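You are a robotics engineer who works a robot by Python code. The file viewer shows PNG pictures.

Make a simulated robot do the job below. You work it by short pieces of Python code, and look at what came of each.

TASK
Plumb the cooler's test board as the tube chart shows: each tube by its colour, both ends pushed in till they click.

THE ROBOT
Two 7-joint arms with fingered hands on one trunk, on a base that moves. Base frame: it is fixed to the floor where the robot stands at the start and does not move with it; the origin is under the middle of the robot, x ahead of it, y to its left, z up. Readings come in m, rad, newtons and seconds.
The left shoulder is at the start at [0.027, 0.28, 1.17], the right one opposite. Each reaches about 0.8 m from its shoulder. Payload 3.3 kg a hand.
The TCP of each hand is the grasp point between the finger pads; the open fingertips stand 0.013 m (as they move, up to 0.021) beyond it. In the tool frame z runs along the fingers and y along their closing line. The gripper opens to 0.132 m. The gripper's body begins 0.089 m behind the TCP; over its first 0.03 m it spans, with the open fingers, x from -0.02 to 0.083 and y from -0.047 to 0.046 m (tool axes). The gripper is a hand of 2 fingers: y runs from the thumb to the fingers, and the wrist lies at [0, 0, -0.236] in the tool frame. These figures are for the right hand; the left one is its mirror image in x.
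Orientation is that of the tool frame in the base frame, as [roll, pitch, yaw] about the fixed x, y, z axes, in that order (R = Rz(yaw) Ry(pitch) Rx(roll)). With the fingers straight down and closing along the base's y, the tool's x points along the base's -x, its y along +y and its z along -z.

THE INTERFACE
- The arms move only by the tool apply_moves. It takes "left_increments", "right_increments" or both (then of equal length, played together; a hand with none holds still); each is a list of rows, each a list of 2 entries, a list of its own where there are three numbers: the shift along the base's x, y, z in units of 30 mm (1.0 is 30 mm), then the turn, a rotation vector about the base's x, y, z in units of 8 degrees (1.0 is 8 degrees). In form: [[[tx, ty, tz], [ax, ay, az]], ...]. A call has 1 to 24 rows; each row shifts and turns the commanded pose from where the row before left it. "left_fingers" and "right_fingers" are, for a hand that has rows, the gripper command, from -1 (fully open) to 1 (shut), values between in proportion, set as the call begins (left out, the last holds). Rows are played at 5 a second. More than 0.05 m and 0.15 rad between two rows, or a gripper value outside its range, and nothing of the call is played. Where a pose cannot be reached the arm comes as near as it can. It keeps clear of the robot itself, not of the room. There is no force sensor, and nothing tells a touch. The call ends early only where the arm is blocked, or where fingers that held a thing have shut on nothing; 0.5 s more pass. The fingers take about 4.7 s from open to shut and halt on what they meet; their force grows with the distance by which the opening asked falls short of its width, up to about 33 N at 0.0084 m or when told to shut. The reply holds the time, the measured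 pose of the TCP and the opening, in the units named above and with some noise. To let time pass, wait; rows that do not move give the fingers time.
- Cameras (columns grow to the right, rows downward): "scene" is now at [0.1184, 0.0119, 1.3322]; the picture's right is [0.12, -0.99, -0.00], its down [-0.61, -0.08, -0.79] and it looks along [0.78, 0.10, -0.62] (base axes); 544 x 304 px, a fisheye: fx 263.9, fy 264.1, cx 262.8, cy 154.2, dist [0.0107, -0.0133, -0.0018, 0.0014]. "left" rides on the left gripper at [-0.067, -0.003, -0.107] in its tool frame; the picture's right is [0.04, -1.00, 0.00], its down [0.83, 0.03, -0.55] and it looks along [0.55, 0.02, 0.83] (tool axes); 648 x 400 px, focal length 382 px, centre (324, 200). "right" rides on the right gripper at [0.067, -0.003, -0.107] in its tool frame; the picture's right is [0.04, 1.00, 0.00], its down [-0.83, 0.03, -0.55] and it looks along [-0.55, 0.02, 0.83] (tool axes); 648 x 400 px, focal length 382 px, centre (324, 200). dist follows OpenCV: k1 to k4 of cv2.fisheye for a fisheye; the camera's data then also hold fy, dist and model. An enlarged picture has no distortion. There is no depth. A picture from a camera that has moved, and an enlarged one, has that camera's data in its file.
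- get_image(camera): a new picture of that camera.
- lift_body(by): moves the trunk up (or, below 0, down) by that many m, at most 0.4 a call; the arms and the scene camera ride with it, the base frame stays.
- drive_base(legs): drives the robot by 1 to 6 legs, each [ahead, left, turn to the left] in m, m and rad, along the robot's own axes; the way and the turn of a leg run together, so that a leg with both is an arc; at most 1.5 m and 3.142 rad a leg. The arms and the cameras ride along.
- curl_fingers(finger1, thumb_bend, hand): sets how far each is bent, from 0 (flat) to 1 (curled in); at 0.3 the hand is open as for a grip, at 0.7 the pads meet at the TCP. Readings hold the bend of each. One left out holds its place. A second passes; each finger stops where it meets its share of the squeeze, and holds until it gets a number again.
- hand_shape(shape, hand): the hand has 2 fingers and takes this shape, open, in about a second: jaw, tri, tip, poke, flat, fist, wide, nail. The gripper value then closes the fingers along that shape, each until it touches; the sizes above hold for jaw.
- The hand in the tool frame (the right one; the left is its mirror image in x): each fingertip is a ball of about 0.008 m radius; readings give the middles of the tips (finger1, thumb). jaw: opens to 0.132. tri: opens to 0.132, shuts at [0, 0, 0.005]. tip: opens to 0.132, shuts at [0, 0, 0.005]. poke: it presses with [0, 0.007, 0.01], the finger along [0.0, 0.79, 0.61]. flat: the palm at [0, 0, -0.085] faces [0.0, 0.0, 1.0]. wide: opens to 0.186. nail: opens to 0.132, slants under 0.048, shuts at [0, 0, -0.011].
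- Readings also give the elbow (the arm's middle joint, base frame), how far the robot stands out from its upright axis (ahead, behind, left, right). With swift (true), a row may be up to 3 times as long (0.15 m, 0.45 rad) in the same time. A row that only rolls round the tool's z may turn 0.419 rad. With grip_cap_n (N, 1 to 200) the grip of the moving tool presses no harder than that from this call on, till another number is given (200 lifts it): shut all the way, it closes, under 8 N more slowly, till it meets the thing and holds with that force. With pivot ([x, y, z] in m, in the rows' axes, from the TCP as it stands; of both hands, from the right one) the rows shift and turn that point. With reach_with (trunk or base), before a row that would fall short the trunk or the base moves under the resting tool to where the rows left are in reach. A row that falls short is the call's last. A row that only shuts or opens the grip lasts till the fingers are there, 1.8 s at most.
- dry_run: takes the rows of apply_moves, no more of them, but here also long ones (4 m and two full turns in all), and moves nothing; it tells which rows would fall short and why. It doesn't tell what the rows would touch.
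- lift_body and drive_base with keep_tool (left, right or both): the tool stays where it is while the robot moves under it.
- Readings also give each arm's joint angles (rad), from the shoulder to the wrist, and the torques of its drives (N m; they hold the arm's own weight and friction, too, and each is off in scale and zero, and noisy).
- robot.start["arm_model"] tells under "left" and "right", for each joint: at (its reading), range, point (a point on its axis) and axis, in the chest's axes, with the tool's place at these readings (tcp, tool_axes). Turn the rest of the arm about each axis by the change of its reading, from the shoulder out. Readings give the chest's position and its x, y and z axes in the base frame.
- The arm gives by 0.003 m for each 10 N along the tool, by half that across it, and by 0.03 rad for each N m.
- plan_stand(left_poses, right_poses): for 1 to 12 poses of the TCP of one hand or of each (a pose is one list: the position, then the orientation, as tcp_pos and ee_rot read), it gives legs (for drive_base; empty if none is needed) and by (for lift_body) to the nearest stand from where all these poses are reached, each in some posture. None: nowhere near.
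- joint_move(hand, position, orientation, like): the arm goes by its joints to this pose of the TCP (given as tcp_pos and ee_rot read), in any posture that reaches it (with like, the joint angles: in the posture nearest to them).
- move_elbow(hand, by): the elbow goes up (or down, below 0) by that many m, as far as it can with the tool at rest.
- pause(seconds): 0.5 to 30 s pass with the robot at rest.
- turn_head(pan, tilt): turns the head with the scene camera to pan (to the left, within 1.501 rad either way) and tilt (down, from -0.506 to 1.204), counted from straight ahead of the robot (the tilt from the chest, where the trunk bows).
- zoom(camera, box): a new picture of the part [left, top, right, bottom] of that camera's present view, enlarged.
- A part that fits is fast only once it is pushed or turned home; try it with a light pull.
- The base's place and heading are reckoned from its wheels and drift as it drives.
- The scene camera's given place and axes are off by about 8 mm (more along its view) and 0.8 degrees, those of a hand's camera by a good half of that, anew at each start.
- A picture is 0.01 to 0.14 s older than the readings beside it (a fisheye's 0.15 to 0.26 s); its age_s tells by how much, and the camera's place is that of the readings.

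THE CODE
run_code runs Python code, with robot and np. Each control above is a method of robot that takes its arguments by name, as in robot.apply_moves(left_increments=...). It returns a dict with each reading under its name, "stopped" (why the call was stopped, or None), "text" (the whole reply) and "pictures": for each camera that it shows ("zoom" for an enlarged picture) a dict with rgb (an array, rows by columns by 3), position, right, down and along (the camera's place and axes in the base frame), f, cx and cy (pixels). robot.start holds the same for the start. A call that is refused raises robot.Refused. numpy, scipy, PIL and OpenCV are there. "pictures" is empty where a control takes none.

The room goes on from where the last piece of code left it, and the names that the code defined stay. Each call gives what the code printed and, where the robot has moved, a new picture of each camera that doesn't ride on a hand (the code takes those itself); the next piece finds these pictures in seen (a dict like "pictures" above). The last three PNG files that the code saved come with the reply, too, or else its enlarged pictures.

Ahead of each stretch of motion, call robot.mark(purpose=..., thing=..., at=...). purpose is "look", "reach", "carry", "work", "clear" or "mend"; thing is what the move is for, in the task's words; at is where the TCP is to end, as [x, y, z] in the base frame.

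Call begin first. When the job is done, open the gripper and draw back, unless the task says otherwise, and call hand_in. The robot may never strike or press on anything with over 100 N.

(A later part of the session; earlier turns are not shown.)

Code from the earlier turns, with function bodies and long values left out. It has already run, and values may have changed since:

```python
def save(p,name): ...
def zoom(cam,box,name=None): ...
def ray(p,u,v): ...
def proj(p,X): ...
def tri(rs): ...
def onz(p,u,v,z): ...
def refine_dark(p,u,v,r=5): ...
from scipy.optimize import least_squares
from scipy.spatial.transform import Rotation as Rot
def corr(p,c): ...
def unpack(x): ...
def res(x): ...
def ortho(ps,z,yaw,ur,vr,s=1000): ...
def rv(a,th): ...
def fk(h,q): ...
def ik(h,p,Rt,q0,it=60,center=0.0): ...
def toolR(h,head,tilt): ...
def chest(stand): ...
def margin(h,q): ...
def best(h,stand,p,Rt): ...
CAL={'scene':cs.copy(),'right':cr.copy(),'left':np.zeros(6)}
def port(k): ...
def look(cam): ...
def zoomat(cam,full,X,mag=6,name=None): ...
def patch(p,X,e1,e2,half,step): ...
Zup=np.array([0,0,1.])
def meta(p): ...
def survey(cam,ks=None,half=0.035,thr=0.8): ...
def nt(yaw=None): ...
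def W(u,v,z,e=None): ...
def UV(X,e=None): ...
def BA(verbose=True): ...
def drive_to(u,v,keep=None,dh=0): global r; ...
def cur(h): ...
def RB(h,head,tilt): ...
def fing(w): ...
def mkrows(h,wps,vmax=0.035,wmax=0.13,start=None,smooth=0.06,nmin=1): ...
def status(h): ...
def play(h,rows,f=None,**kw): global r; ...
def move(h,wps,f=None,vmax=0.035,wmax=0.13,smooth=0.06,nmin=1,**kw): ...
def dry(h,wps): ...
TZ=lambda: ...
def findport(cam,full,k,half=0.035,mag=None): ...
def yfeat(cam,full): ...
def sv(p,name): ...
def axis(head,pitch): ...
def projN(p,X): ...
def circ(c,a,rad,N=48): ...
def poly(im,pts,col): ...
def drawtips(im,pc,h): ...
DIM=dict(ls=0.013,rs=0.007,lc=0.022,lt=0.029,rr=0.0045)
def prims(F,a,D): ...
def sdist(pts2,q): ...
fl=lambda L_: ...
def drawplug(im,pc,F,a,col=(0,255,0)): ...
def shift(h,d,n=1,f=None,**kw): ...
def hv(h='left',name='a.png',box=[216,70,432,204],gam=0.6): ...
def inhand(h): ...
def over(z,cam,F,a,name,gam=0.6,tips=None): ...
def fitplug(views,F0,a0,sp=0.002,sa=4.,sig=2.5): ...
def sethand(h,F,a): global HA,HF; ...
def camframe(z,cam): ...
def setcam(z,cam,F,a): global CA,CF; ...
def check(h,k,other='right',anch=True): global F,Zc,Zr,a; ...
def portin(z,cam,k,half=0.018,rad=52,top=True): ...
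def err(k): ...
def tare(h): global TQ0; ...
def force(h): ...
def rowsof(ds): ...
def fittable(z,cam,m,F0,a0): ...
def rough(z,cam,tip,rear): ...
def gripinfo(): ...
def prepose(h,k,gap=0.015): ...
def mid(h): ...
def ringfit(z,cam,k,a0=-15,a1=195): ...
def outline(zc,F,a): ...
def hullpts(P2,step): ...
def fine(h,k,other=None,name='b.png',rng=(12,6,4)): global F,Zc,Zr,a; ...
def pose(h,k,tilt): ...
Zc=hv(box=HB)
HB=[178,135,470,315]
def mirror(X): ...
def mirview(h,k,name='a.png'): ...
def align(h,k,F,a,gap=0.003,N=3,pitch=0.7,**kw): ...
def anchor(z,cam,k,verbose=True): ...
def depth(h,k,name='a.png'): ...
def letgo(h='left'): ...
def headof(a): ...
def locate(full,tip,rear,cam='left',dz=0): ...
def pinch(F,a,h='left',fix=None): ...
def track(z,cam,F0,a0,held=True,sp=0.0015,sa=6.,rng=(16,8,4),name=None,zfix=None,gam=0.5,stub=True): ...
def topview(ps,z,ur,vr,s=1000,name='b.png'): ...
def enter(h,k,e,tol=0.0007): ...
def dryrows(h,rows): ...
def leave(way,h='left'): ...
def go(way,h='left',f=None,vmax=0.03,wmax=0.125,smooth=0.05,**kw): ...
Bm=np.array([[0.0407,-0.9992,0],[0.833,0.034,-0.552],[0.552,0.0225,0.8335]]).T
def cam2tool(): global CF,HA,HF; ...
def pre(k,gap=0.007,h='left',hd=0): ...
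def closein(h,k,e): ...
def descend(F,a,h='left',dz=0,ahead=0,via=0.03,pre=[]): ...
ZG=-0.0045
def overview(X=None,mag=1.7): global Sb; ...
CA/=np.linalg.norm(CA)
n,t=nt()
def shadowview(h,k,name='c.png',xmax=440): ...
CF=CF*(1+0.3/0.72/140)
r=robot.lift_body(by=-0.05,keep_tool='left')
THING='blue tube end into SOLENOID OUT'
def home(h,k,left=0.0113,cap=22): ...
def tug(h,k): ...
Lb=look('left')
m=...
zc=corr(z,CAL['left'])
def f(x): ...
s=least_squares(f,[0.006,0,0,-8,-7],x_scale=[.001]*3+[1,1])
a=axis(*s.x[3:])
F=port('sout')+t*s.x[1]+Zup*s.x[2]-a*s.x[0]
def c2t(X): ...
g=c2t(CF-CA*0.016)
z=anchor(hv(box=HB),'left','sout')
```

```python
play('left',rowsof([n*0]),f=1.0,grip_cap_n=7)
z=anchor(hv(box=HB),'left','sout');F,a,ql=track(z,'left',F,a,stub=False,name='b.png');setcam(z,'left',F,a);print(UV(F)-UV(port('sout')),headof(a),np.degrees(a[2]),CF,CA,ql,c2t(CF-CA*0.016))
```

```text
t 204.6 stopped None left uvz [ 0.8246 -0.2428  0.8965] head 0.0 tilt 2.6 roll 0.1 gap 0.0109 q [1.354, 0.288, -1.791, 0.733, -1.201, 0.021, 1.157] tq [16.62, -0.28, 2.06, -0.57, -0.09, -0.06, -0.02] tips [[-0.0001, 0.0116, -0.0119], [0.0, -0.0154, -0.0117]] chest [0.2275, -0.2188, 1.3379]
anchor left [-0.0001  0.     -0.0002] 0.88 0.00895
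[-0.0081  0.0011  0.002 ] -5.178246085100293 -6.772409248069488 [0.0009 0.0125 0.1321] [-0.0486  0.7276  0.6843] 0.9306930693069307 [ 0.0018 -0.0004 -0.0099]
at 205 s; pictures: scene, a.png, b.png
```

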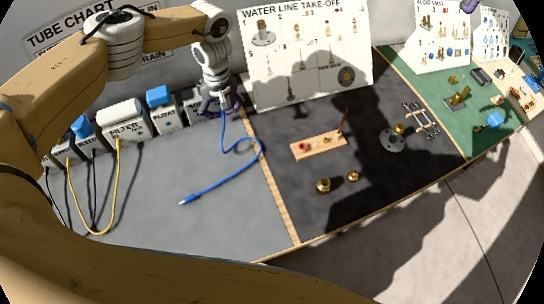

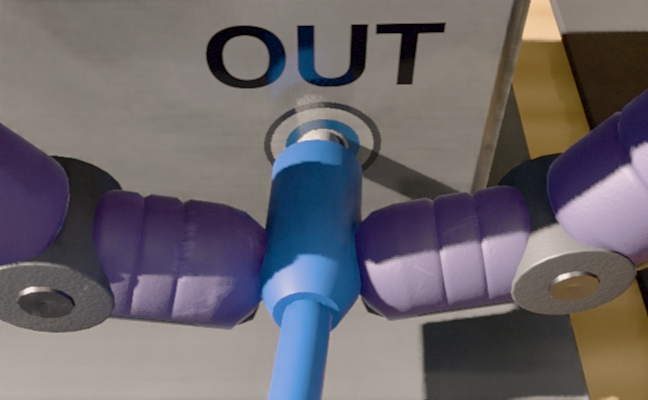

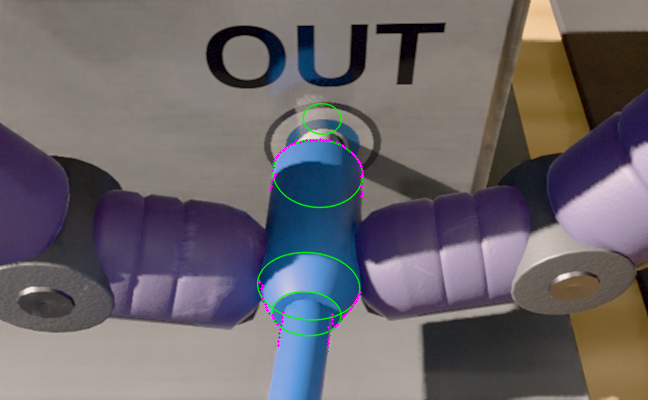

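```python
play('left',rowsof([-Zup*0.0012-t*0.0008,-Zup*0.0012-t*0.0008,-n*0.003,-n*0.003,-n*0.003]),f=1.0,grip_cap_n=15)
CA=np.array([0.0,0.78,0.625]);CA/=np.linalg.norm(CA)
e=fine('left','sout',rng=(24,12,6,4));shadowview('left','sout');sv(Zc,'a.png')
```

```text
t 206.1 stopped None left uvz [ 0.8155 -0.2441  0.8936] head 0.0 tilt 2.6 roll 0.1 gap 0.0089 q [1.347, 0.305, -1.772, 0.794, -1.204, -0.014, 1.194] tq [16.37, -1.13, 2.04, -0.94, -0.03, -0.01, -0.05] tips [[0.0001, 0.011, -0.0118], [-0.0005, -0.0143, -0.0119]] chest [0.2274, -0.2186, 1.3379]
anchor left [ 0.0001  0.0001 -0.0006] 0.97 0.00893
tip-port [-0.0024 -0.0007 -0.0032] head -4.4 pitch -10.5 q 0.93 CF [0.0011 0.0119 0.1321] CA [-0.0351  0.6838  0.7288]
z by shadow -3.40 mm 22
at 206 s; pictures: scene, b.png, c.png, a.png
```

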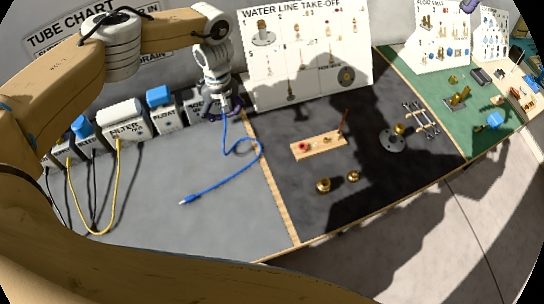

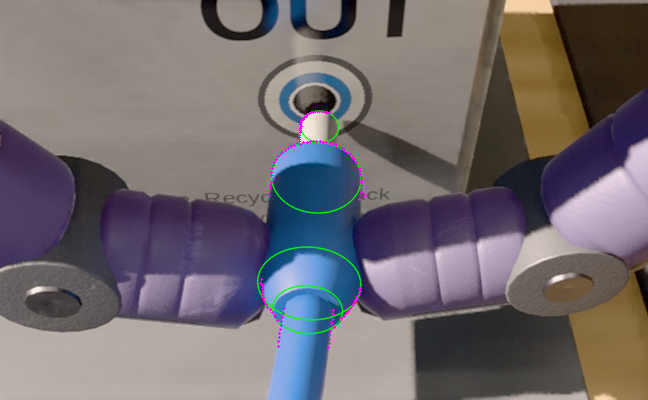

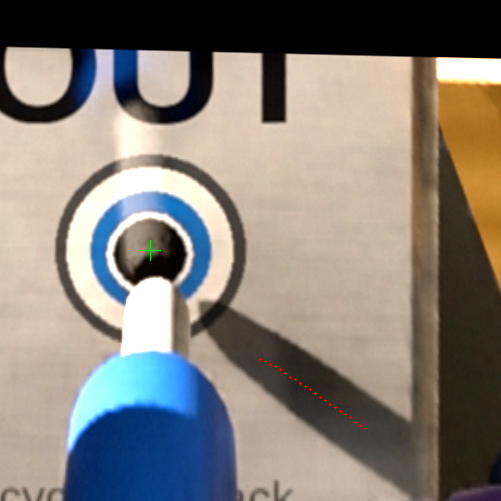

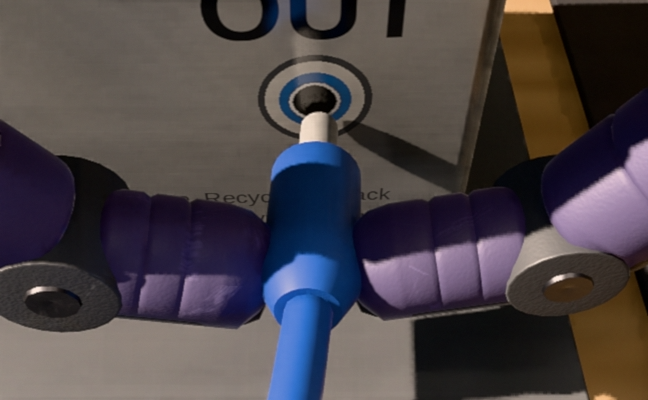

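```python
align('left','sout',F,a,0.003,N=3,pitch=-0.5);e=fine('left','sout',rng=(20,8,4));shadowview('left','sout')
```

```text
t 207.9 stopped None left uvz [ 0.8156 -0.2453  0.8921] head 4.5 tilt 12.5 roll 0.3 gap 0.0089 q [1.351, 0.342, -1.813, 1.045, -1.164, -0.248, 1.473] tq [15.94, -1.14, 2.65, -0.63, 0.12, -0.16, -0.05] tips [[0.0001, 0.011, -0.0118], [-0.0005, -0.0143, -0.0119]] chest [0.2283, -0.2188, 1.3384]
anchor left [ 0.0006 -0.001  -0.0001] 1.0 0.00889
tip-port [-0.0028 -0.0009 -0.0007] head 0.1 pitch -2.0 q 0.85 CF [0.0012 0.0115 0.1321] CA [-0.0341  0.663   0.7479]
z by shadow -1.31 mm 19
at 208 s; pictures: scene, b.png, c.png
```

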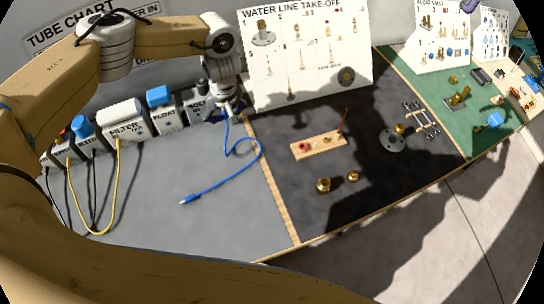

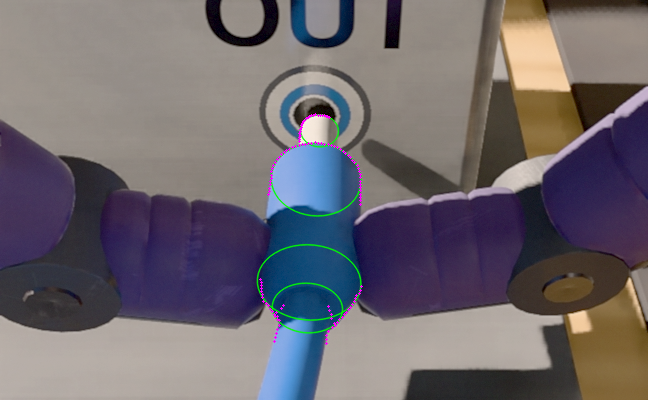

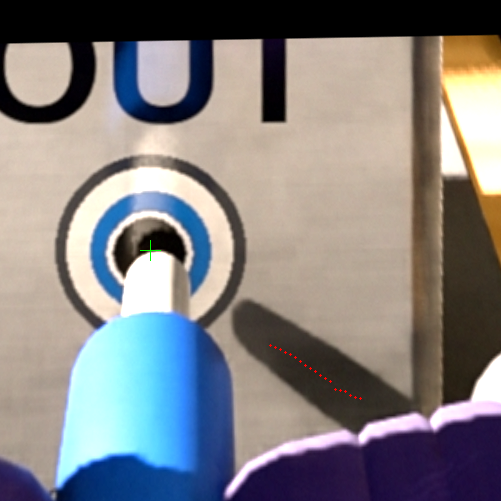

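```python
play('left',rowsof([n*0.0015+t*0.0007+Zup*0.0011]));e=fine('left','sout');zs=shadowview('left','sout')
if np.hypot(e[1]+0.0002,(e[2]+zs/1000)/2)<0.0009:
    robot.mark(purpose='work',thing=THING,at=(cur('left')[0]+n*0.016).tolist())
    tare('left');d=0.004-e[0];play('left',rowsof([n*d/3]*3));force('left');depth('left','sout')
```

```text
t 208.3 stopped None left uvz [ 0.8173 -0.2456  0.8903] head 4.5 tilt 12.5 roll 0.3 gap 0.0089 q [1.351, 0.346, -1.815, 1.047, -1.162, -0.248, 1.471] tq [16.33, -0.21, 2.76, -0.52, 0.07, -0.18, -0.02] tips [[0.0001, 0.011, -0.0118], [-0.0005, -0.0143, -0.0119]] chest [0.2283, -0.2188, 1.3384]
anchor left [-0.0004  0.0001  0.    ] 0.98 0.00897
tip-port [-0.002  -0.0003 -0.0006] head 0.0 pitch -2.6 q 0.87 CF [0.0012 0.0115 0.1321] CA [-0.0341  0.6567  0.7534]
z by shadow -1.06 mm 22
t 209.9 stopped None left uvz [ 0.8239 -0.245   0.8921] head 4.5 tilt 12.5 roll 0.3 gap 0.0089 q [1.354, 0.342, -1.817, 1.016, -1.157, -0.232, 1.445] tq [16.85, -0.59, 2.39, -1.23, 0.18, -0.65, 0.01] tips [[0.0001, 0.011, -0.0118], [-0.0005, -0.0143, -0.0119]] chest [0.2279, -0.2187, 1.3384]
force u,v,z [ 2.  -0.1 -0.4]
sleeve front - port (if no slip) [-0.011   0.0001  0.0012]
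at 210 s; pictures: scene, b.png, c.png, a.png
```

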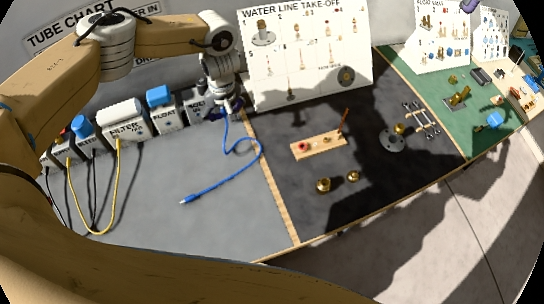

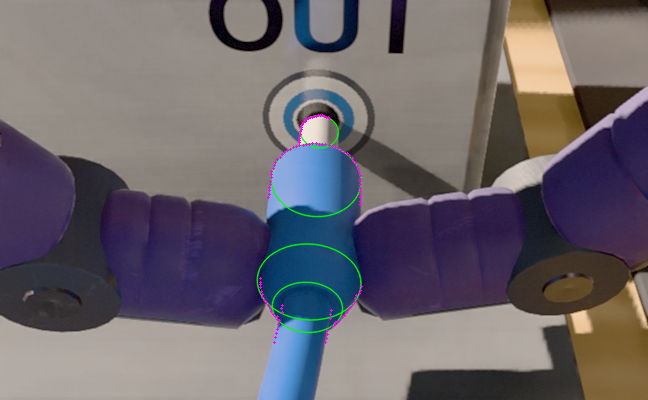

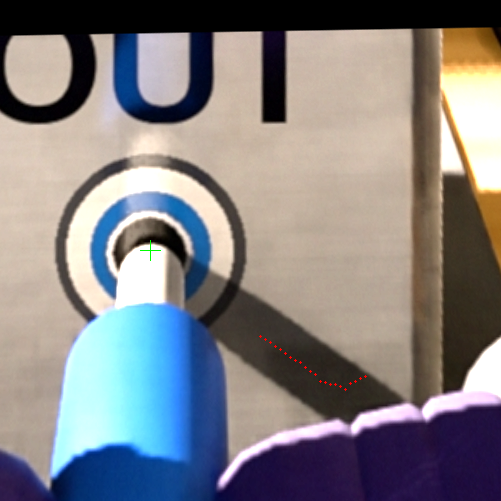

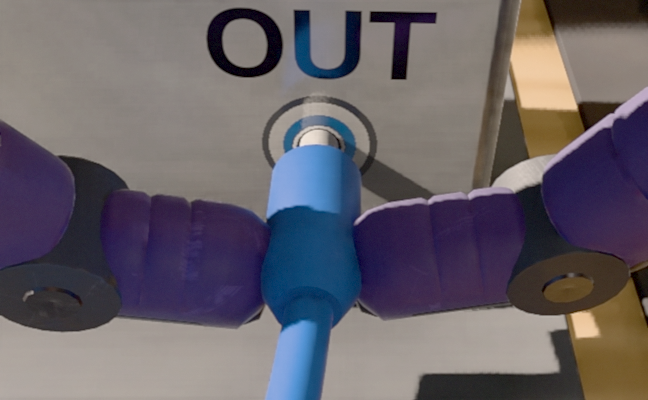

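```python
play('left',rowsof([n*0.0033-Zup*0.0005]*2+[n*0.0033]*4),f=1.0,grip_cap_n=22);force('left');depth('left','sout');hv(name='b.png',box=[280,215,388,282],gam=0.45)
play('left',rowsof([-n*0.0045]*3));force('left');depth('left','sout');hv(name='c.png',box=[280,215,388,282],gam=0.45)
```

```text
t 211.8 stopped None left uvz [ 0.8364 -0.2462  0.89  ] head 4.0 tilt 12.4 roll 0.1 gap 0.0094 q [1.349, 0.309, -1.836, 0.89, -1.129, -0.176, 1.361] tq [23.23, 4.99, 1.02, -6.26, 1.99, -4.08, 0.01] tips [[-0.0001, 0.0098, -0.0141], [0.0006, -0.0134, -0.0112]] chest [0.2245, -0.2176, 1.3384]
force u,v,z [18.4 -1.4 -0.5]
sleeve front - port (if no slip) [ 0.0014 -0.0002 -0.0011]
t 212.9 stopped None left uvz [ 0.8339 -0.2437  0.8905] head 4.5 tilt 12.9 roll 0.3 gap 0.0082 q [1.351, 0.33, -1.82, 0.958, -1.141, -0.216, 1.403] tq [14.59, -1.79, 2.92, 0.81, -0.43, 0.9, -0.01] tips [[0.0006, 0.0112, -0.011], [0.0006, -0.0134, -0.0112]] chest [0.2294, -0.2183, 1.3392]
force u,v,z [-4.9  0.5  0.1]
sleeve front - port (if no slip) [-0.0002  0.     -0.0007]
at 213 s; pictures: scene, b.png, a.png, c.png
```

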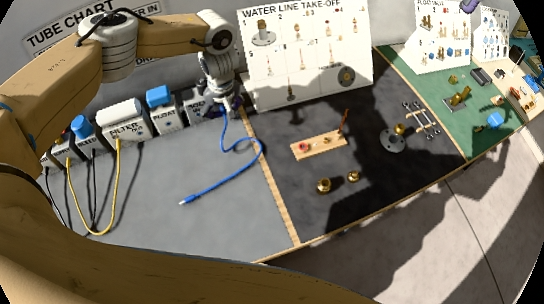

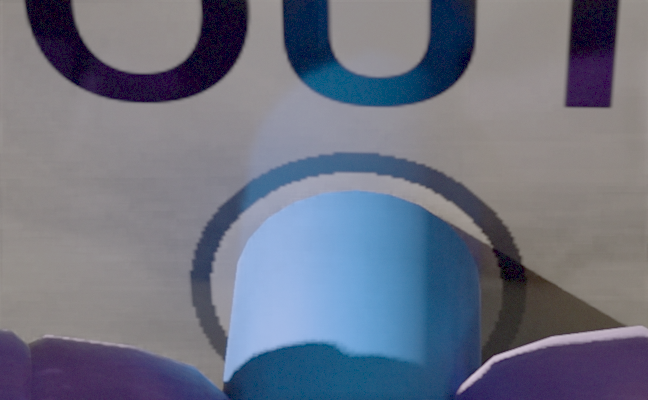

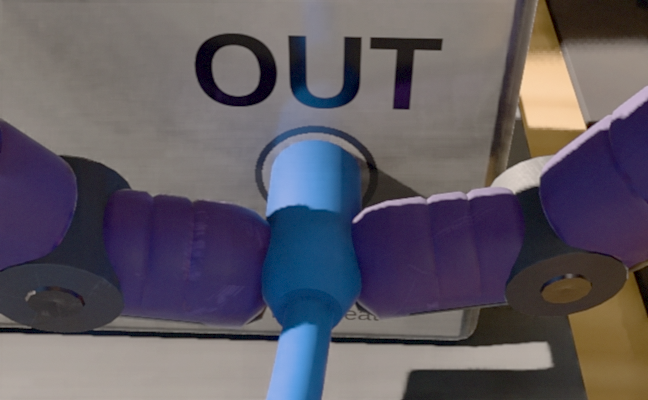

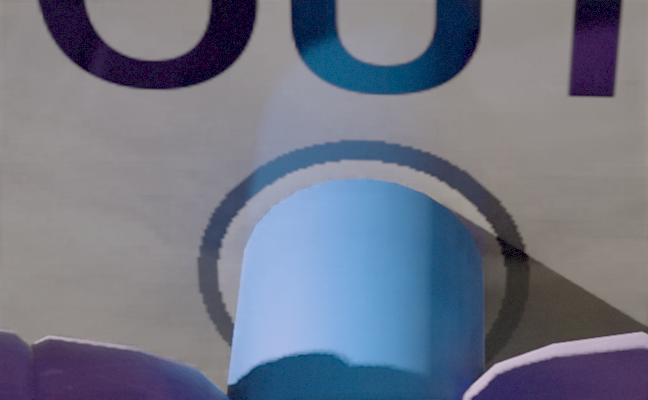

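```python
play('left',rowsof([-n*0.003]));force('left');depth('left','sout');hv(name='c.png',box=[280,215,388,282],gam=0.45)
```

```text
t 213.5 stopped None left uvz [ 0.8307 -0.246   0.8927] head 4.5 tilt 12.9 roll 0.3 gap 0.0083 q [1.351, 0.337, -1.815, 0.981, -1.148, -0.227, 1.417] tq [12.89, -2.38, 3.02, 1.64, -0.72, 1.29, 0.05] tips [[0.0006, 0.0112, -0.011], [0.0006, -0.0134, -0.0112]] chest [0.2296, -0.2185, 1.3392]
force u,v,z [-6.9  1.  -1. ]
sleeve front - port (if no slip) [-0.003   0.0002 -0.0004]
at 213 s; pictures: scene, a.png, c.png
```

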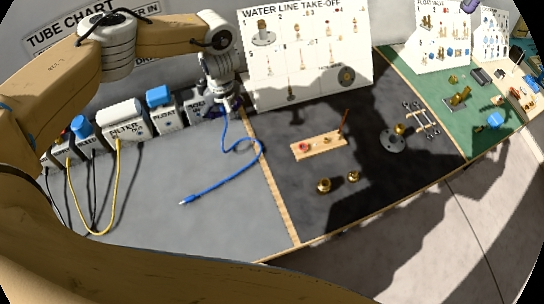

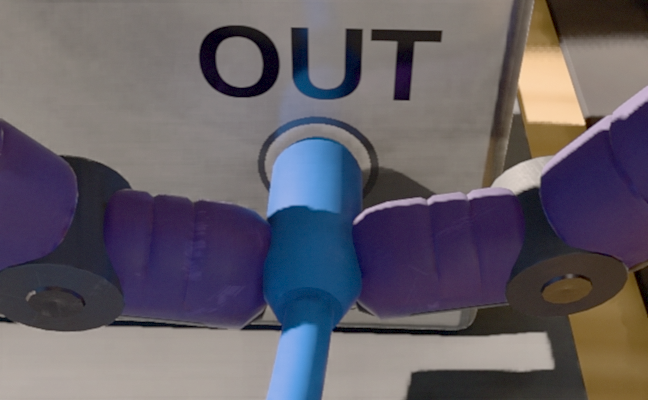

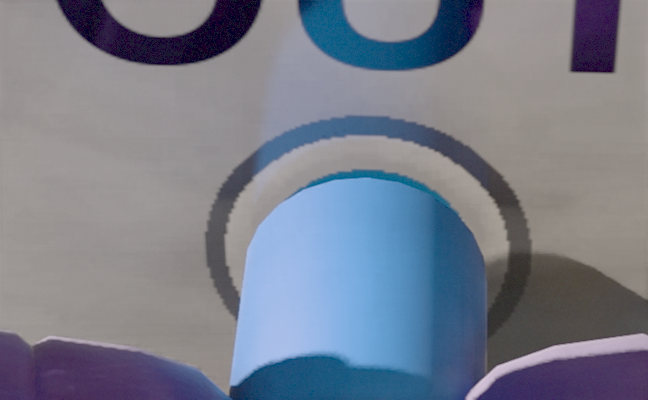

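```python
robot.mark(purpose='mend',thing=THING,at=(cur('left')[0]-n*0.014).tolist())
play('left',rowsof([-n*0.0033]*3),f=1.0,grip_cap_n=16);e=fine('left','sout',rng=(20,8,4));zs=shadowview('left','sout')
```

```text
t 214.5 stopped None left uvz [ 0.8175 -0.2444  0.8897] head 4.4 tilt 12.6 roll 0.3 gap 0.008 q [1.344, 0.346, -1.803, 1.044, -1.166, -0.257, 1.464] tq [15.99, -0.24, 3.15, -0.29, -0.04, -0.32, 0.03] tips [[0.0006, 0.0112, -0.011], [-0.0004, -0.0141, -0.0117]] chest [0.2281, -0.2189, 1.3383]
anchor left [ 0.0001  0.     -0.0002] 1.0 0.00893
tip-port [-0.0026  0.0003 -0.0022] head 0.7 pitch -2.6 q 0.87 CF [0.0015 0.0111 0.132 ] CA [-0.0211  0.6545  0.7557]
z by shadow -2.61 mm 19
at 214 s; pictures: scene, b.png, c.png
```

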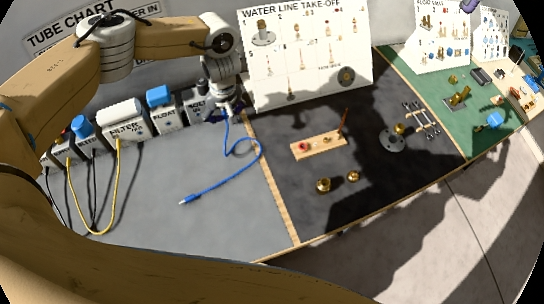

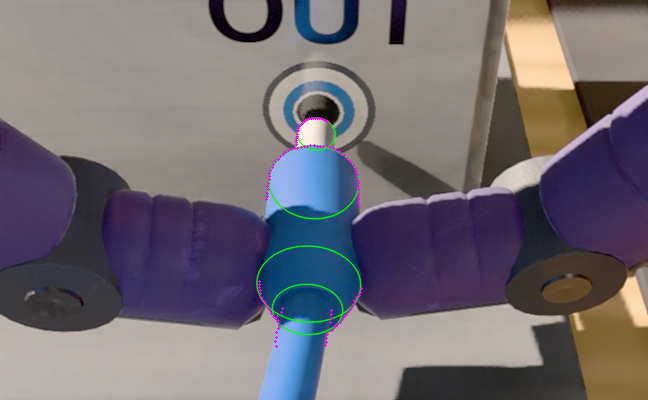

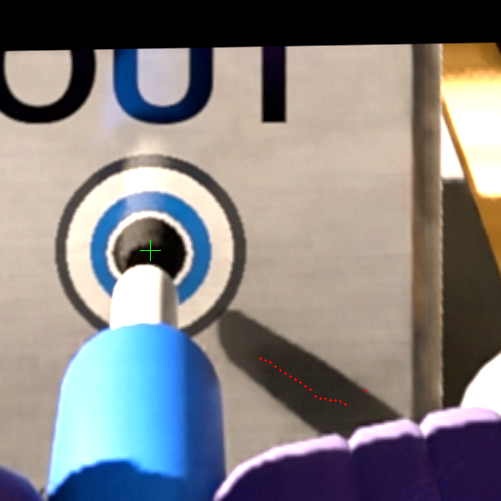

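```python
play('left',rowsof([n*0.0008-t*0.0001+Zup*0.0016]));e=fine('left','sout');zs=shadowview('left','sout')
if np.hypot(e[1],(e[2]+zs/1000)/2+0.0003)<0.0009:
    robot.mark(purpose='work',thing=THING,at=(cur('left')[0]+n*0.016).tolist())
    tare('left');d=0.004-e[0];play('left',rowsof([n*d/3]*3));f=force('left');depth('left','sout')
    if f[0]<3:
        play('left',rowsof([n*0.0033-Zup*0.0003]*2+[n*0.0033]*4),f=1.0,grip_cap_n=22);force('left');depth('left','sout');hv(name='b.png',box=[280,215,388,282],gam=0.45)
        play('left',rowsof([-n*0.0042]*3));force('left');depth('left','sout');hv(name='c.png',box=[280,215,388,282],gam=0.45)
```

```text
t 215.2 stopped None left uvz [ 0.8189 -0.2446  0.8927] head 4.5 tilt 12.6 roll 0.4 gap 0.0079 q [1.347, 0.349, -1.801, 1.045, -1.169, -0.255, 1.463] tq [15.48, -1.12, 2.65, -0.65, 0.15, -0.14, -0.04] tips [[0.0006, 0.0112, -0.011], [-0.0004, -0.0141, -0.0117]] chest [0.2281, -0.2188, 1.3383]
anchor left [-0.001   0.     -0.0002] 0.99 0.00903
tip-port [-0.0015  0.0009 -0.0002] head 0.6 pitch -3.0 q 0.86 CF [0.0015 0.011  0.132 ] CA [-0.0253  0.6511  0.7586]
z by shadow -0.51 mm 12
at 215 s; pictures: scene, b.png, c.png
```

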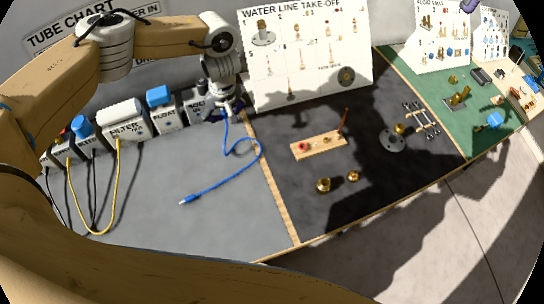

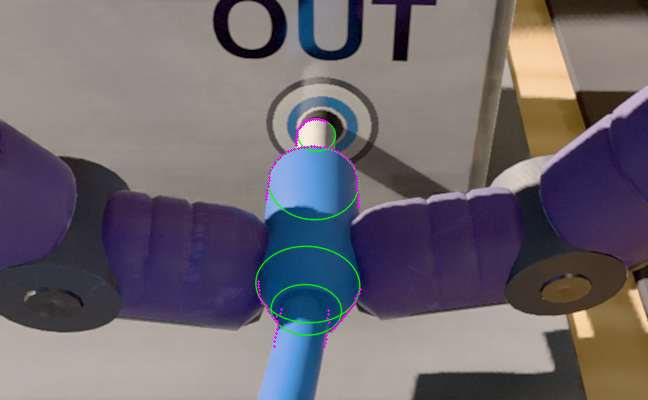

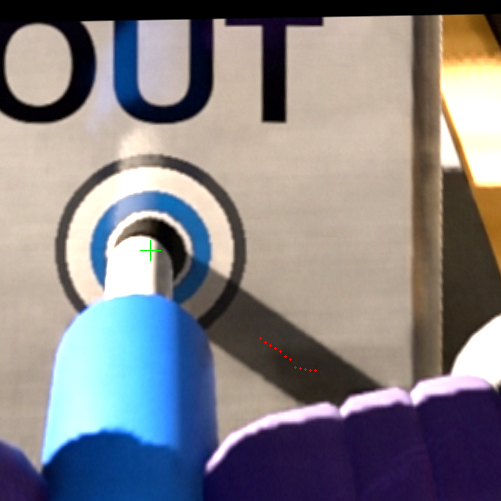

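```python
robot.mark(purpose='work',thing=THING,at=(cur('left')[0]+n*0.016).tolist())
tare('left');play('left',rowsof([n*0.0008-t*0.0005,n*0.002,n*0.0026]));f=force('left');depth('left','sout')
if f[0]<3.2:
    play('left',rowsof([n*0.0033-Zup*0.0003]*2+[n*0.0033]*4),f=1.0,grip_cap_n=22);force('left');depth('left','sout');hv(name='b.png',box=[280,215,388,282],gam=0.45)
    play('left',rowsof([-n*0.0042]*3));force('left');depth('left','sout');hv(name='c.png',box=[280,215,388,282],gam=0.45)
```

```text
t 216.1 stopped None left uvz [ 0.8228 -0.2461  0.893 ] head 4.4 tilt 12.6 roll 0.3 gap 0.0079 q [1.347, 0.337, -1.805, 1.007, -1.162, -0.241, 1.438] tq [15.52, -1.01, 2.47, -0.91, 0.34, -0.31, -0.07] tips [[0.0006, 0.0112, -0.011], [-0.0002, -0.0139, -0.011]] chest [0.2278, -0.2186, 1.3383]
force u,v,z [ 1.1 -0.4 -1.1]
sleeve front - port (if no slip) [-0.012  -0.0006  0.0004]
t 217.5 stopped None left uvz [ 0.8363 -0.2464  0.892 ] head 4.2 tilt 12.4 roll 0.2 gap 0.0076 q [1.346, 0.307, -1.82, 0.888, -1.138, -0.187, 1.358] tq [23.86, 3.99, 2.04, -5.37, 2.28, -3.3, -0.07] tips [[0.0007, 0.0101, -0.0114], [0.0, -0.014, -0.012]] chest [0.2235, -0.2167, 1.3385]
force u,v,z [15.2 -2.5  3.4]
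sleeve front - port (if no slip) [ 0.0008 -0.0009 -0.0007]
t 218.4 stopped None left uvz [ 0.8347 -0.2456  0.8925] head 4.5 tilt 12.8 roll 0.3 gap 0.0075 q [1.347, 0.328, -1.806, 0.953, -1.148, -0.225, 1.398] tq [14.75, -2.04, 3.21, 1.15, -0.4, 0.92, 0.03] tips [[0.0007, 0.0101, -0.0114], [-0.0004, -0.0141, -0.0109]] chest [0.2295, -0.2191, 1.3381]
force u,v,z [-5.5  0.7  2.7]
sleeve front - port (if no slip) [-0.0006 -0.0001 -0.0005]
at 218 s; pictures: scene, b.png, a.png, c.png
```

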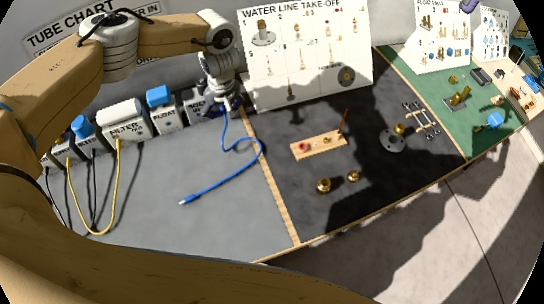

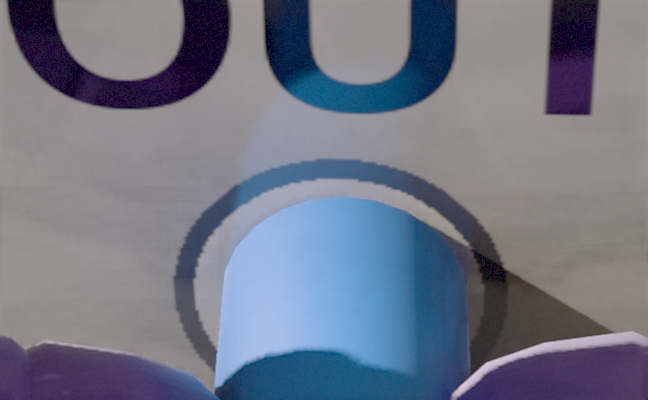

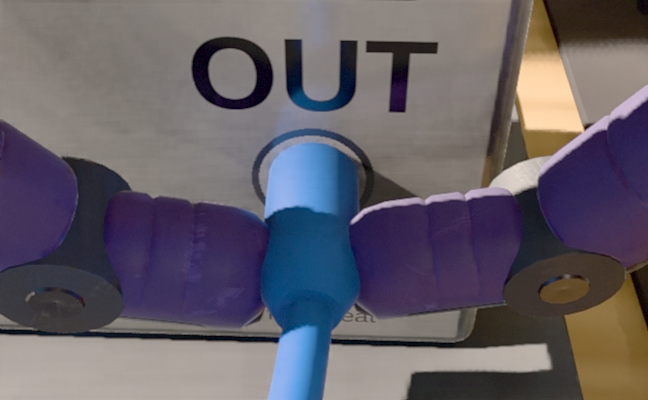

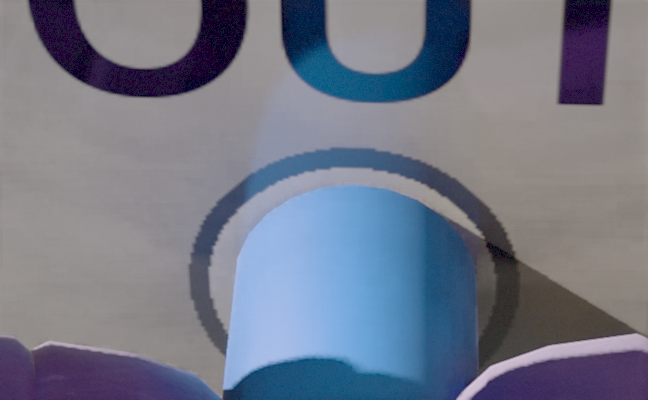

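```python
robot.mark(purpose='clear',thing='blue tube',at=(cur('left')[0]-n*0.02+Zup*0.04).tolist())
letgo();hv(name='b.png',box=HB)
Sb=look('scene');F,a=locate(Sb,(181,203),(195,198),cam='scene')
robot.mark(purpose='reach',thing='blue tube',at=(F-a*0.0165-Zup*0.011).tolist())
G=F-a*0.02;G[2]=TZ()+0.045
ok=leave([(W(0.77,-0.21,0.97),RB('left',25,5)),(G+Zup*0.03+n*0.03-t*0.02,RB('left',headof(a)-15,0)),(G,RB('left',headof(a),0))])
if ok:Lb=look('left');sv(Lb,'a.png');overview(W(0.72,-0.18,0.87),3)
```

```text
t 219.6 stopped None left uvz [ 0.8335 -0.2457  0.8924] head 4.5 tilt 12.6 roll 0.2 gap 0.0279 q [1.347, 0.326, -1.806, 0.944, -1.15, -0.216, 1.391] tq [16.19, -0.33, 2.54, -0.46, 0.01, -0.2, -0.02] tips [[-0.0005, 0.0221, -0.0112], [-0.0005, -0.023, -0.011]] chest [0.2282, -0.218, 1.3391]
plug [ 0.6219 -0.0825  0.8693] 98.1 0.5 0.81
left hand would fall short: row 12, 13, 14, 15, 16 (row 12: joint 5, 7 at its end (1 is at the shoulder); short by 0.018 m and 0.122 rad; another posture of the arm reaches the last pose; with reach_with the robot looks for a place from which the rows are in reach)
left fingertips at the last pose, as now bent (base frame): [[0.617, -0.255, 0.919], [0.572, -0.25, 0.919]]
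at 220 s; pictures: scene, b.png, c.png
```

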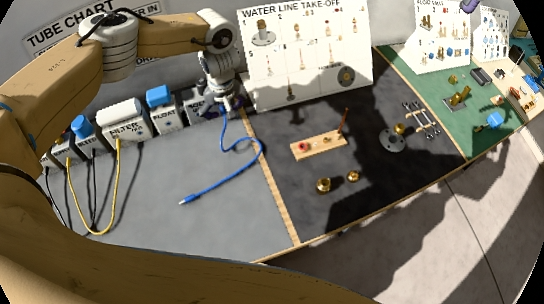

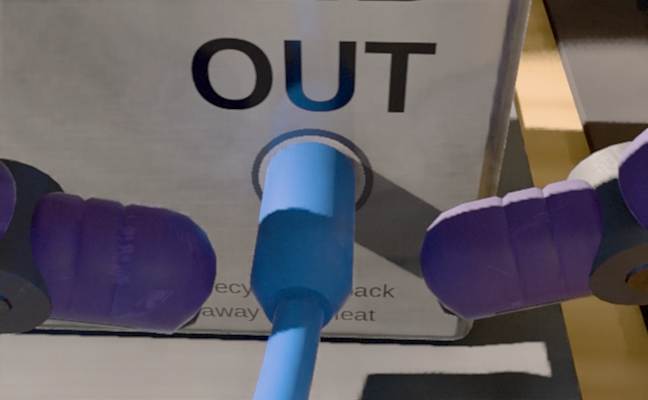

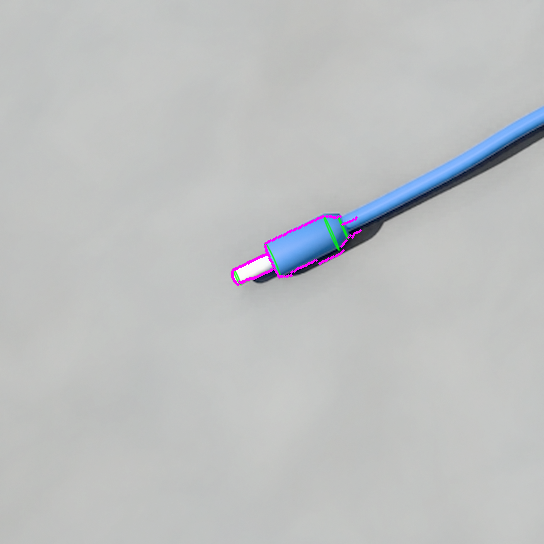

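```python
def family(P_,R_,dz=0,h='left'):
    Cc=np.array(r['chest axes']).T;c=np.array(r['chest position'])+[0,0,dz];out=[]
    for j3 in np.arange(-2.4,0.3,0.3):
        for j7 in(-2,0,2):
            q,e=ik(h,Cc.T@(P_-c),Cc.T@R_,[0.2-0.5*j3,0.6,j3,1.9,-1.0,-0.5,j7],60)
            if e<1e-3 and not any(np.abs(q-o).max()<0.15 for o in out):out.append(q)
    for q in sorted(out,key=lambda q:q[2]):print('  ',q.round(2))
Fb1,ab1=F,axis(101,0);G=F-ab1*0.0175;G[2]=TZ()+ZG
for dz in(0,0.06,0.12):
    print(dz);family(G,RB('left',101,0),dz);print(' up');family(G+Zup*0.04,RB('left',101,0),dz)
```

```text
0
   [ 1.57  0.5  -2.55  2.04 -0.65 -0.39 -2.5 ]
   [ 1.48  0.6  -2.37  2.03 -0.81 -0.42 -2.55]
   [ 1.37  0.68 -2.18  2.02 -0.95 -0.45 -2.6 ]
   [ 1.23  0.74 -1.96  2.01 -1.09 -0.49 -2.65]
   [ 1.07  0.78 -1.73  2.   -1.23 -0.53 -2.69]
   [ 0.92  0.79 -1.5   1.98 -1.36 -0.58 -2.73]
   [-0.21 -0.05  0.05  2.06 -0.14 -1.84  0.94]
   [-0.19 -0.16  0.2   2.05 -0.42 -1.85  1.04]
 up
   [ 1.71  0.52 -2.54  2.17 -0.71 -0.35 -2.42]
   [ 1.6   0.63 -2.34  2.16 -0.9  -0.38 -2.46]
   [ 1.47  0.71 -2.14  2.15 -1.06 -0.4  -2.49]
   [ 1.32  0.77 -1.92  2.14 -1.22 -0.43 -2.52]
   [ 1.16  0.8  -1.68  2.13 -1.37 -0.47 -2.54]
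0.06
   [ 1.32  0.54 -2.4   1.82 -0.66 -0.42 -2.67]
   [ 1.22  0.62 -2.22  1.81 -0.77 -0.46 -2.75]
   [ 1.1   0.68 -2.01  1.79 -0.89 -0.51 -2.83]
   [ 0.96  0.73 -1.79  1.78 -1.01 -0.57 -2.91]
   [ 0.81  0.74 -1.56  1.76 -1.12 -0.63 -2.98]
   [-0.23  0.01 -0.04  1.85  0.05 -1.62  0.85]
   [-0.22 -0.03  0.06  1.84 -0.23 -1.62  1.03]
 up
   [ 1.51  0.49 -2.55  1.98 -0.62 -0.39 -2.53]
   [ 1.43  0.58 -2.38  1.97 -0.76 -0.43 -2.59]
   [ 1.32  0.66 -2.19  1.96 -0.89 -0.46 -2.65]
   [ 1.18  0.73 -1.98  1.94 -1.03 -0.5  -2.71]
   [ 1.03  0.76 -1.75  1.93 -1.16 -0.55 -2.76]
   [ 0.88  0.78 -1.52  1.91 -1.28 -0.61 -2.81]
   [ 0.74  0.76 -1.31  1.9  -1.4  -0.66 -2.85]
   [-0.22 -0.03  0.03  1.99 -0.11 -1.77  0.94]
   [-0.21 -0.1   0.14  1.99 -0.34 -1.77  1.04]
0.12
   [ 1.16  0.45 -2.43  1.56 -0.52 -0.37 -2.77]
   [ 1.08  0.52 -2.26  1.55 -0.61 -0.41 -2.87]
   [ 0.98  0.59 -2.07  1.54 -0.71 -0.46 -2.98]
   [ 0.6   0.67 -1.41  1.5  -0.94 -0.67  2.98]
   [ 0.47  0.65 -1.19  1.49 -1.   -0.75  2.87]
   [ 0.35  0.61 -0.97  1.47 -1.06 -0.84  2.75]
   [ 0.24  0.56 -0.77  1.46 -1.09 -0.92  2.63]
   [ 0.16  0.51 -0.6   1.46 -1.11 -1.    2.51]
   [-0.19 -0.01 -0.03  1.59  0.11 -1.4   0.78]
   [-0.19  0.03 -0.01  1.59 -0.17 -1.39  1.05]
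 up
   [ 1.27  0.51 -2.41  1.74 -0.61 -0.41 -2.71]
   [ 1.18  0.59 -2.24  1.73 -0.72 -0.45 -2.79]
   [ 1.06  0.66 -2.03  1.71 -0.83 -0.5  -2.88]
   [ 0.92  0.7  -1.81  1.7  -0.94 -0.56 -2.97]
   [ 0.39  0.65 -0.94  1.63 -1.29 -0.85  2.98]
   [ 0.29  0.6  -0.76  1.62 -1.36 -0.93  2.91]
   [-0.22  0.01 -0.05  1.77  0.11 -1.54  0.8 ]
   [-0.22  0.   -0.01  1.77 -0.04 -1.54  0.92]
   [-0.22 -0.    0.04  1.76 -0.21 -1.54  1.04]
at 220 s; pictures: none, as the robot has not moved
```

```python
play('left',rowsof([-n*0.004+Zup*0.008,-n*0.008+Zup*0.014,-n*0.012+Zup*0.008]))
r=robot.lift_body(by=0.125);status('left')
G=Fb1-ab1*0.02;G[2]=TZ()+0.03
way=[(W(0.70,-0.15,0.97),RB('left',35,2)),(G+Zup*0.025+n*0.015-t*0.01,RB('left',65,0)),(G,RB('left',101,0))]
ok=go(way)
if ok:Lb=look('left');sv(Lb,'a.png')
overview(W(0.72,-0.18,0.87),3)
```

```text
t 220.6 stopped None left uvz [ 0.8101 -0.2454  0.9212] head 4.5 tilt 12.7 roll 0.3 gap 0.0277 q [1.393, 0.387, -1.747, 1.173, -1.265, -0.286, 1.541] tq [16.04, -1.24, 3.42, -0.45, -0.13, -0.11, -0.04] tips [[-0.0005, 0.0221, -0.0112], [-0.0005, -0.023, -0.011]] chest [0.2281, -0.2179, 1.3391]
t 222.6 stopped None left uvz [ 0.8094 -0.2479  1.0454] head 4.5 tilt 12.6 roll 0.2 gap 0.0277 q [1.208, 0.384, -1.335, 1.079, -1.436, -0.557, 1.368] tq [15.97, 0.05, 3.23, 1.34, -0.07, -0.26, 0.02] tips [[-0.0005, 0.0221, -0.0112], [-0.0005, -0.023, -0.011]] chest [0.2283, -0.2175, 1.4643]
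t 226.3 stopped None left uvz [ 0.6265 -0.0998  0.8934] head 101.4 tilt -0.2 roll -0.1 gap 0.0277 q [0.459, 0.688, -1.096, 1.634, -1.189, -0.791, 3.012] tq [8.31, 3.22, 2.06, 3.09, 0.04, -0.11, 0.0] tips [[-0.0005, 0.0221, -0.0112], [-0.0005, -0.023, -0.011]] chest [0.2272, -0.2185, 1.4637]
at 226 s; pictures: scene, a.png, c.png
```

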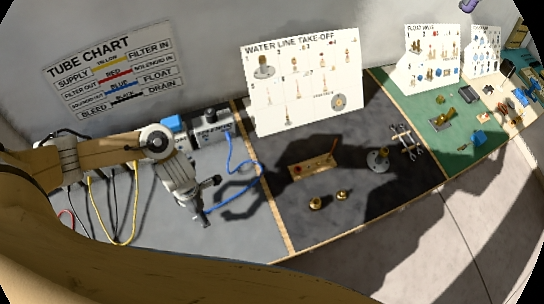

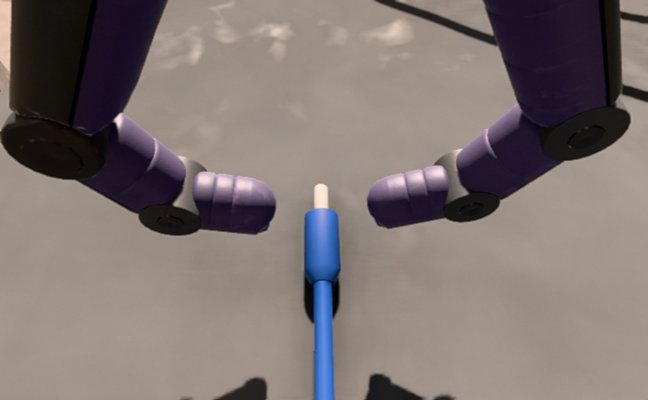

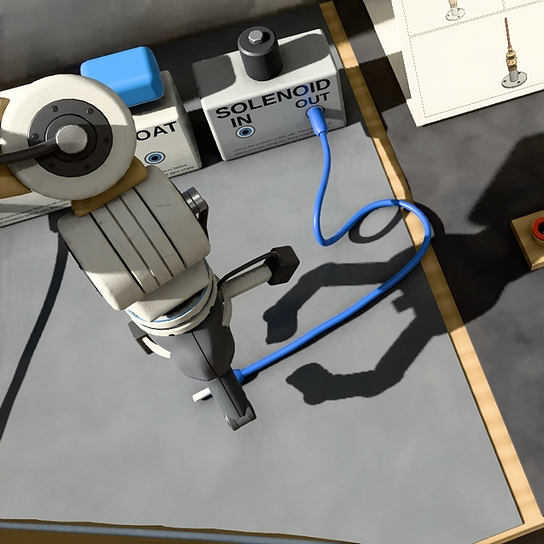

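```python
F,a=locate(Lb,(320,187),(323,281))
F,a=descend(F,a,via=0)
```

```text
plug [ 0.6247 -0.0828  0.8694] 100.0 1.0 0.94
t 227.3 stopped None left uvz [ 0.6246 -0.098   0.8593] head 99.8 tilt 0.4 roll -0.0 gap 0.0285 q [0.403, 0.635, -1.082, 1.478, -1.033, -0.796, 2.793] tq [7.57, 3.22, 1.72, 1.93, 0.15, -0.15, -0.05] tips [[-0.0005, 0.0221, -0.0112], [-0.0002, -0.0233, -0.0125]] chest [0.2269, -0.2182, 1.4636]
in tool [ 0.0146  0.0021 -0.0099] [ 1.     -0.005  -0.0081] 0.95
at 227 s; pictures: scene, c.png, b.png
```

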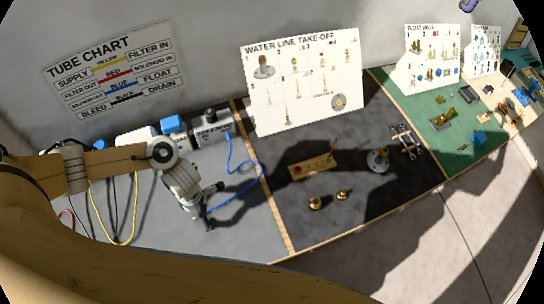

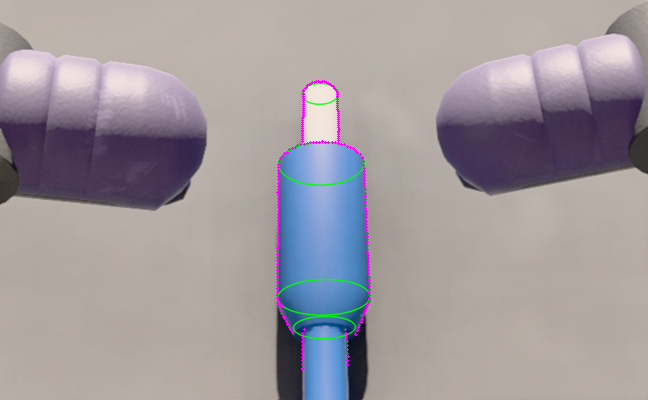

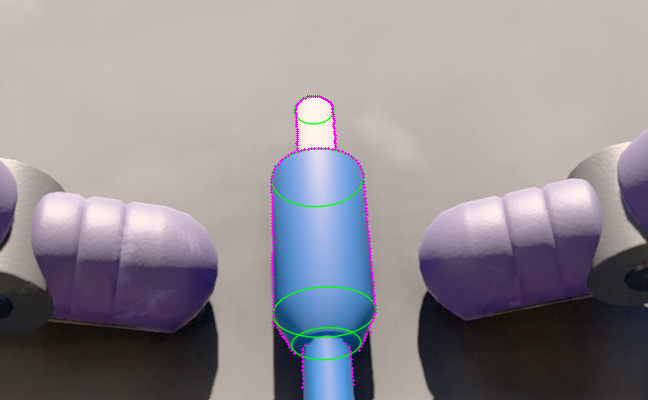

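```python
F,a=pinch(F,a);cam2tool()
robot.mark(purpose='carry',thing='blue tube',at=(port('float')-n*0.017-Zup*0.011).tolist())
play('left',rowsof([Zup*0.005,Zup*0.008]));p,Rm=cur('left');T,Ri=pre('float',0.009,hd=-1)
ok=go([(W(0.645,-0.06,0.89),RB('left',72,0)),(W(0.71,-0.055,0.905),RB('left',30,0)),(W(0.765,-0.08,0.90),RB('left',4,0)),(T-n*0.018+Zup*0.002,Ri),(T,Ri)],vmax=0.02,wmax=0.11,f=1.0,grip_cap_n=15,smooth=0.04)
overview(W(0.72,-0.18,0.87),3)
if ok:e=fine('left','float',rng=(24,10,4));sv(Zc,'a.png')
```

```text
t 229.3 stopped None left uvz [ 0.6248 -0.0982  0.8593] head 99.9 tilt 0.3 roll 0.1 gap 0.0083 q [0.401, 0.635, -1.082, 1.478, -1.03, -0.794, 2.793] tq [7.95, 2.51, 1.95, 2.25, -0.06, -0.16, 0.02] tips [[0.0001, 0.0079, -0.0111], [0.0004, -0.0178, -0.0131]] chest [0.2269, -0.2164, 1.4632]
in tool [ 0.015   0.0029 -0.0101] [ 0.9937 -0.0123 -0.1114] 0.52 [0.0001 0.012  0.1285] [0.0514 0.8871 0.4587]
[ 0.0146  0.0017 -0.0106] [ 0.9938 -0.011  -0.1115]
t 230.2 stopped None left uvz [ 0.6274 -0.0992  0.8728] head 99.9 tilt 0.3 roll 0.3 gap 0.0071 q [0.41, 0.649, -1.058, 1.529, -1.1, -0.808, 2.85] tq [8.41, 2.85, 2.29, 2.56, -0.12, 0.06, 0.01] tips [[0.0001, 0.0079, -0.0111], [-0.0002, -0.018, -0.0112]] chest [0.2274, -0.2164, 1.4631]
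t 234.8 stopped None left uvz [ 0.8123 -0.0837  0.8907] head -0.9 tilt -1.0 roll -0.1 gap 0.0053 q [0.902, 0.607, -1.424, 0.768, -1.016, -0.175, 0.726] tq [12.33, 3.37, 1.84, 0.54, -0.17, -0.12, -0.02] tips [[0.0008, 0.0069, -0.0105], [0.0003, -0.0174, -0.0118]] chest [0.2286, -0.217, 1.463]
anchor left [ 0.     -0.0006  0.0005] 1.0 0.00894
tip-port [-0.0064  0.0027  0.001 ] head 4.2 pitch 8.0 q 0.64 CF [0.0003 0.0127 0.1277] CA [0.1293 0.9024 0.411 ]
at 235 s; pictures: scene, c.png, b.png, a.png
```

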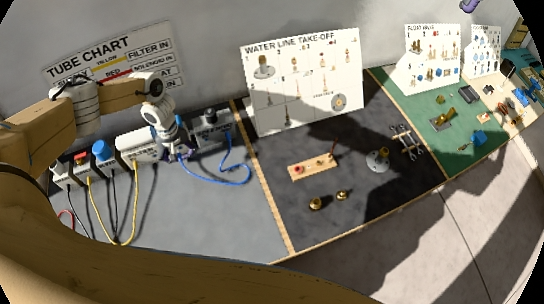

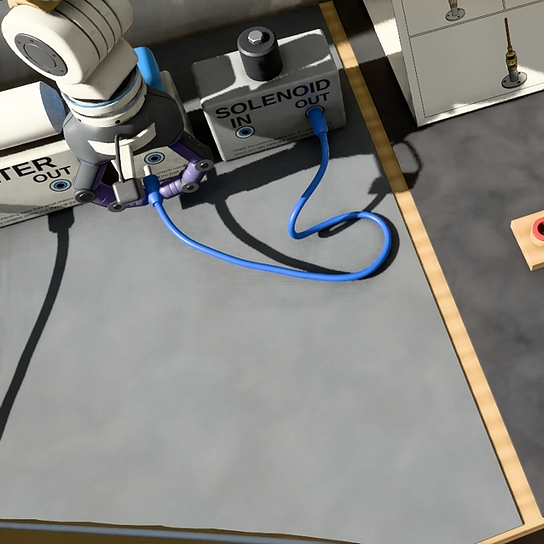

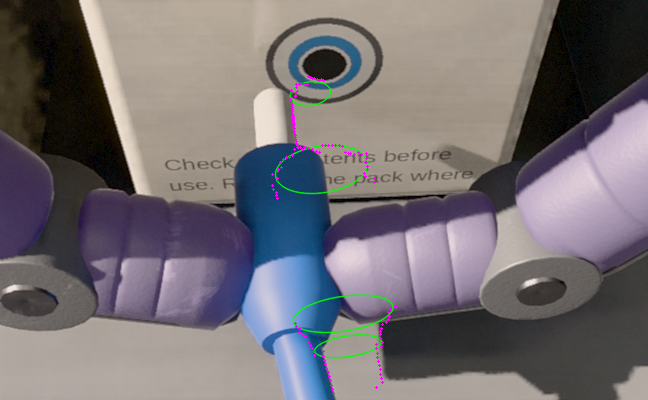

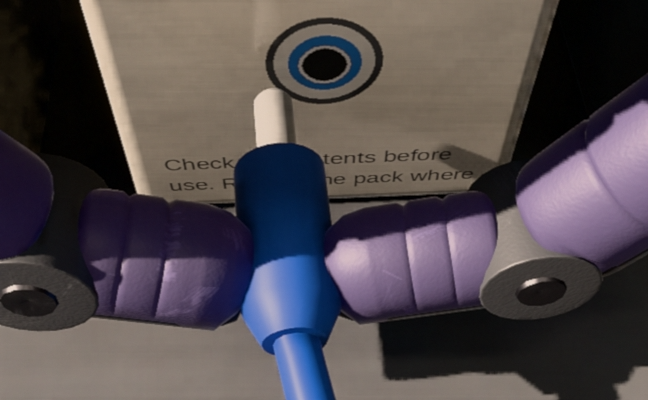

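```python
CF=np.array([0.0066,0.0125,0.1305]);CA=np.array([0.1,0.84,0.53]);CA/=np.linalg.norm(CA)
e=fine('left','float',rng=(16,8,4),name='a.png')
align('left','float',F,a,0.0032,N=3,pitch=1.5);e=fine('left','float');zs=shadowview('left','float')
```

```text
anchor left [ 0.     -0.0006  0.0005] 1.0 0.00894
tip-port [-0.0043  0.0088 -0.0029] head 3.0 pitch 2.0 q 0.85 CF [0.0067 0.0127 0.1305] CA [0.1094 0.8557 0.5057]
t 235.9 stopped None left uvz [ 0.8106 -0.0917  0.8931] head -4.0 tilt -1.8 roll -0.1 gap 0.0053 q [0.927, 0.574, -1.445, 0.723, -1.033, -0.15, 0.674] tq [13.26, 3.02, 1.4, 0.38, -0.29, -0.15, -0.1] tips [[0.0008, 0.0069, -0.0105], [0.0003, -0.0174, -0.0118]] chest [0.2286, -0.2171, 1.463]
anchor left [-0.0013  0.0001 -0.0008] 1.0 0.00907
tip-port [-0.0047 -0.001  -0.0004] head 0.1 pitch 1.6 q 0.86 CF [0.0067 0.0128 0.1305] CA [0.1112 0.859  0.4997]
at 236 s; pictures: scene, a.png, b.png, c.png
```

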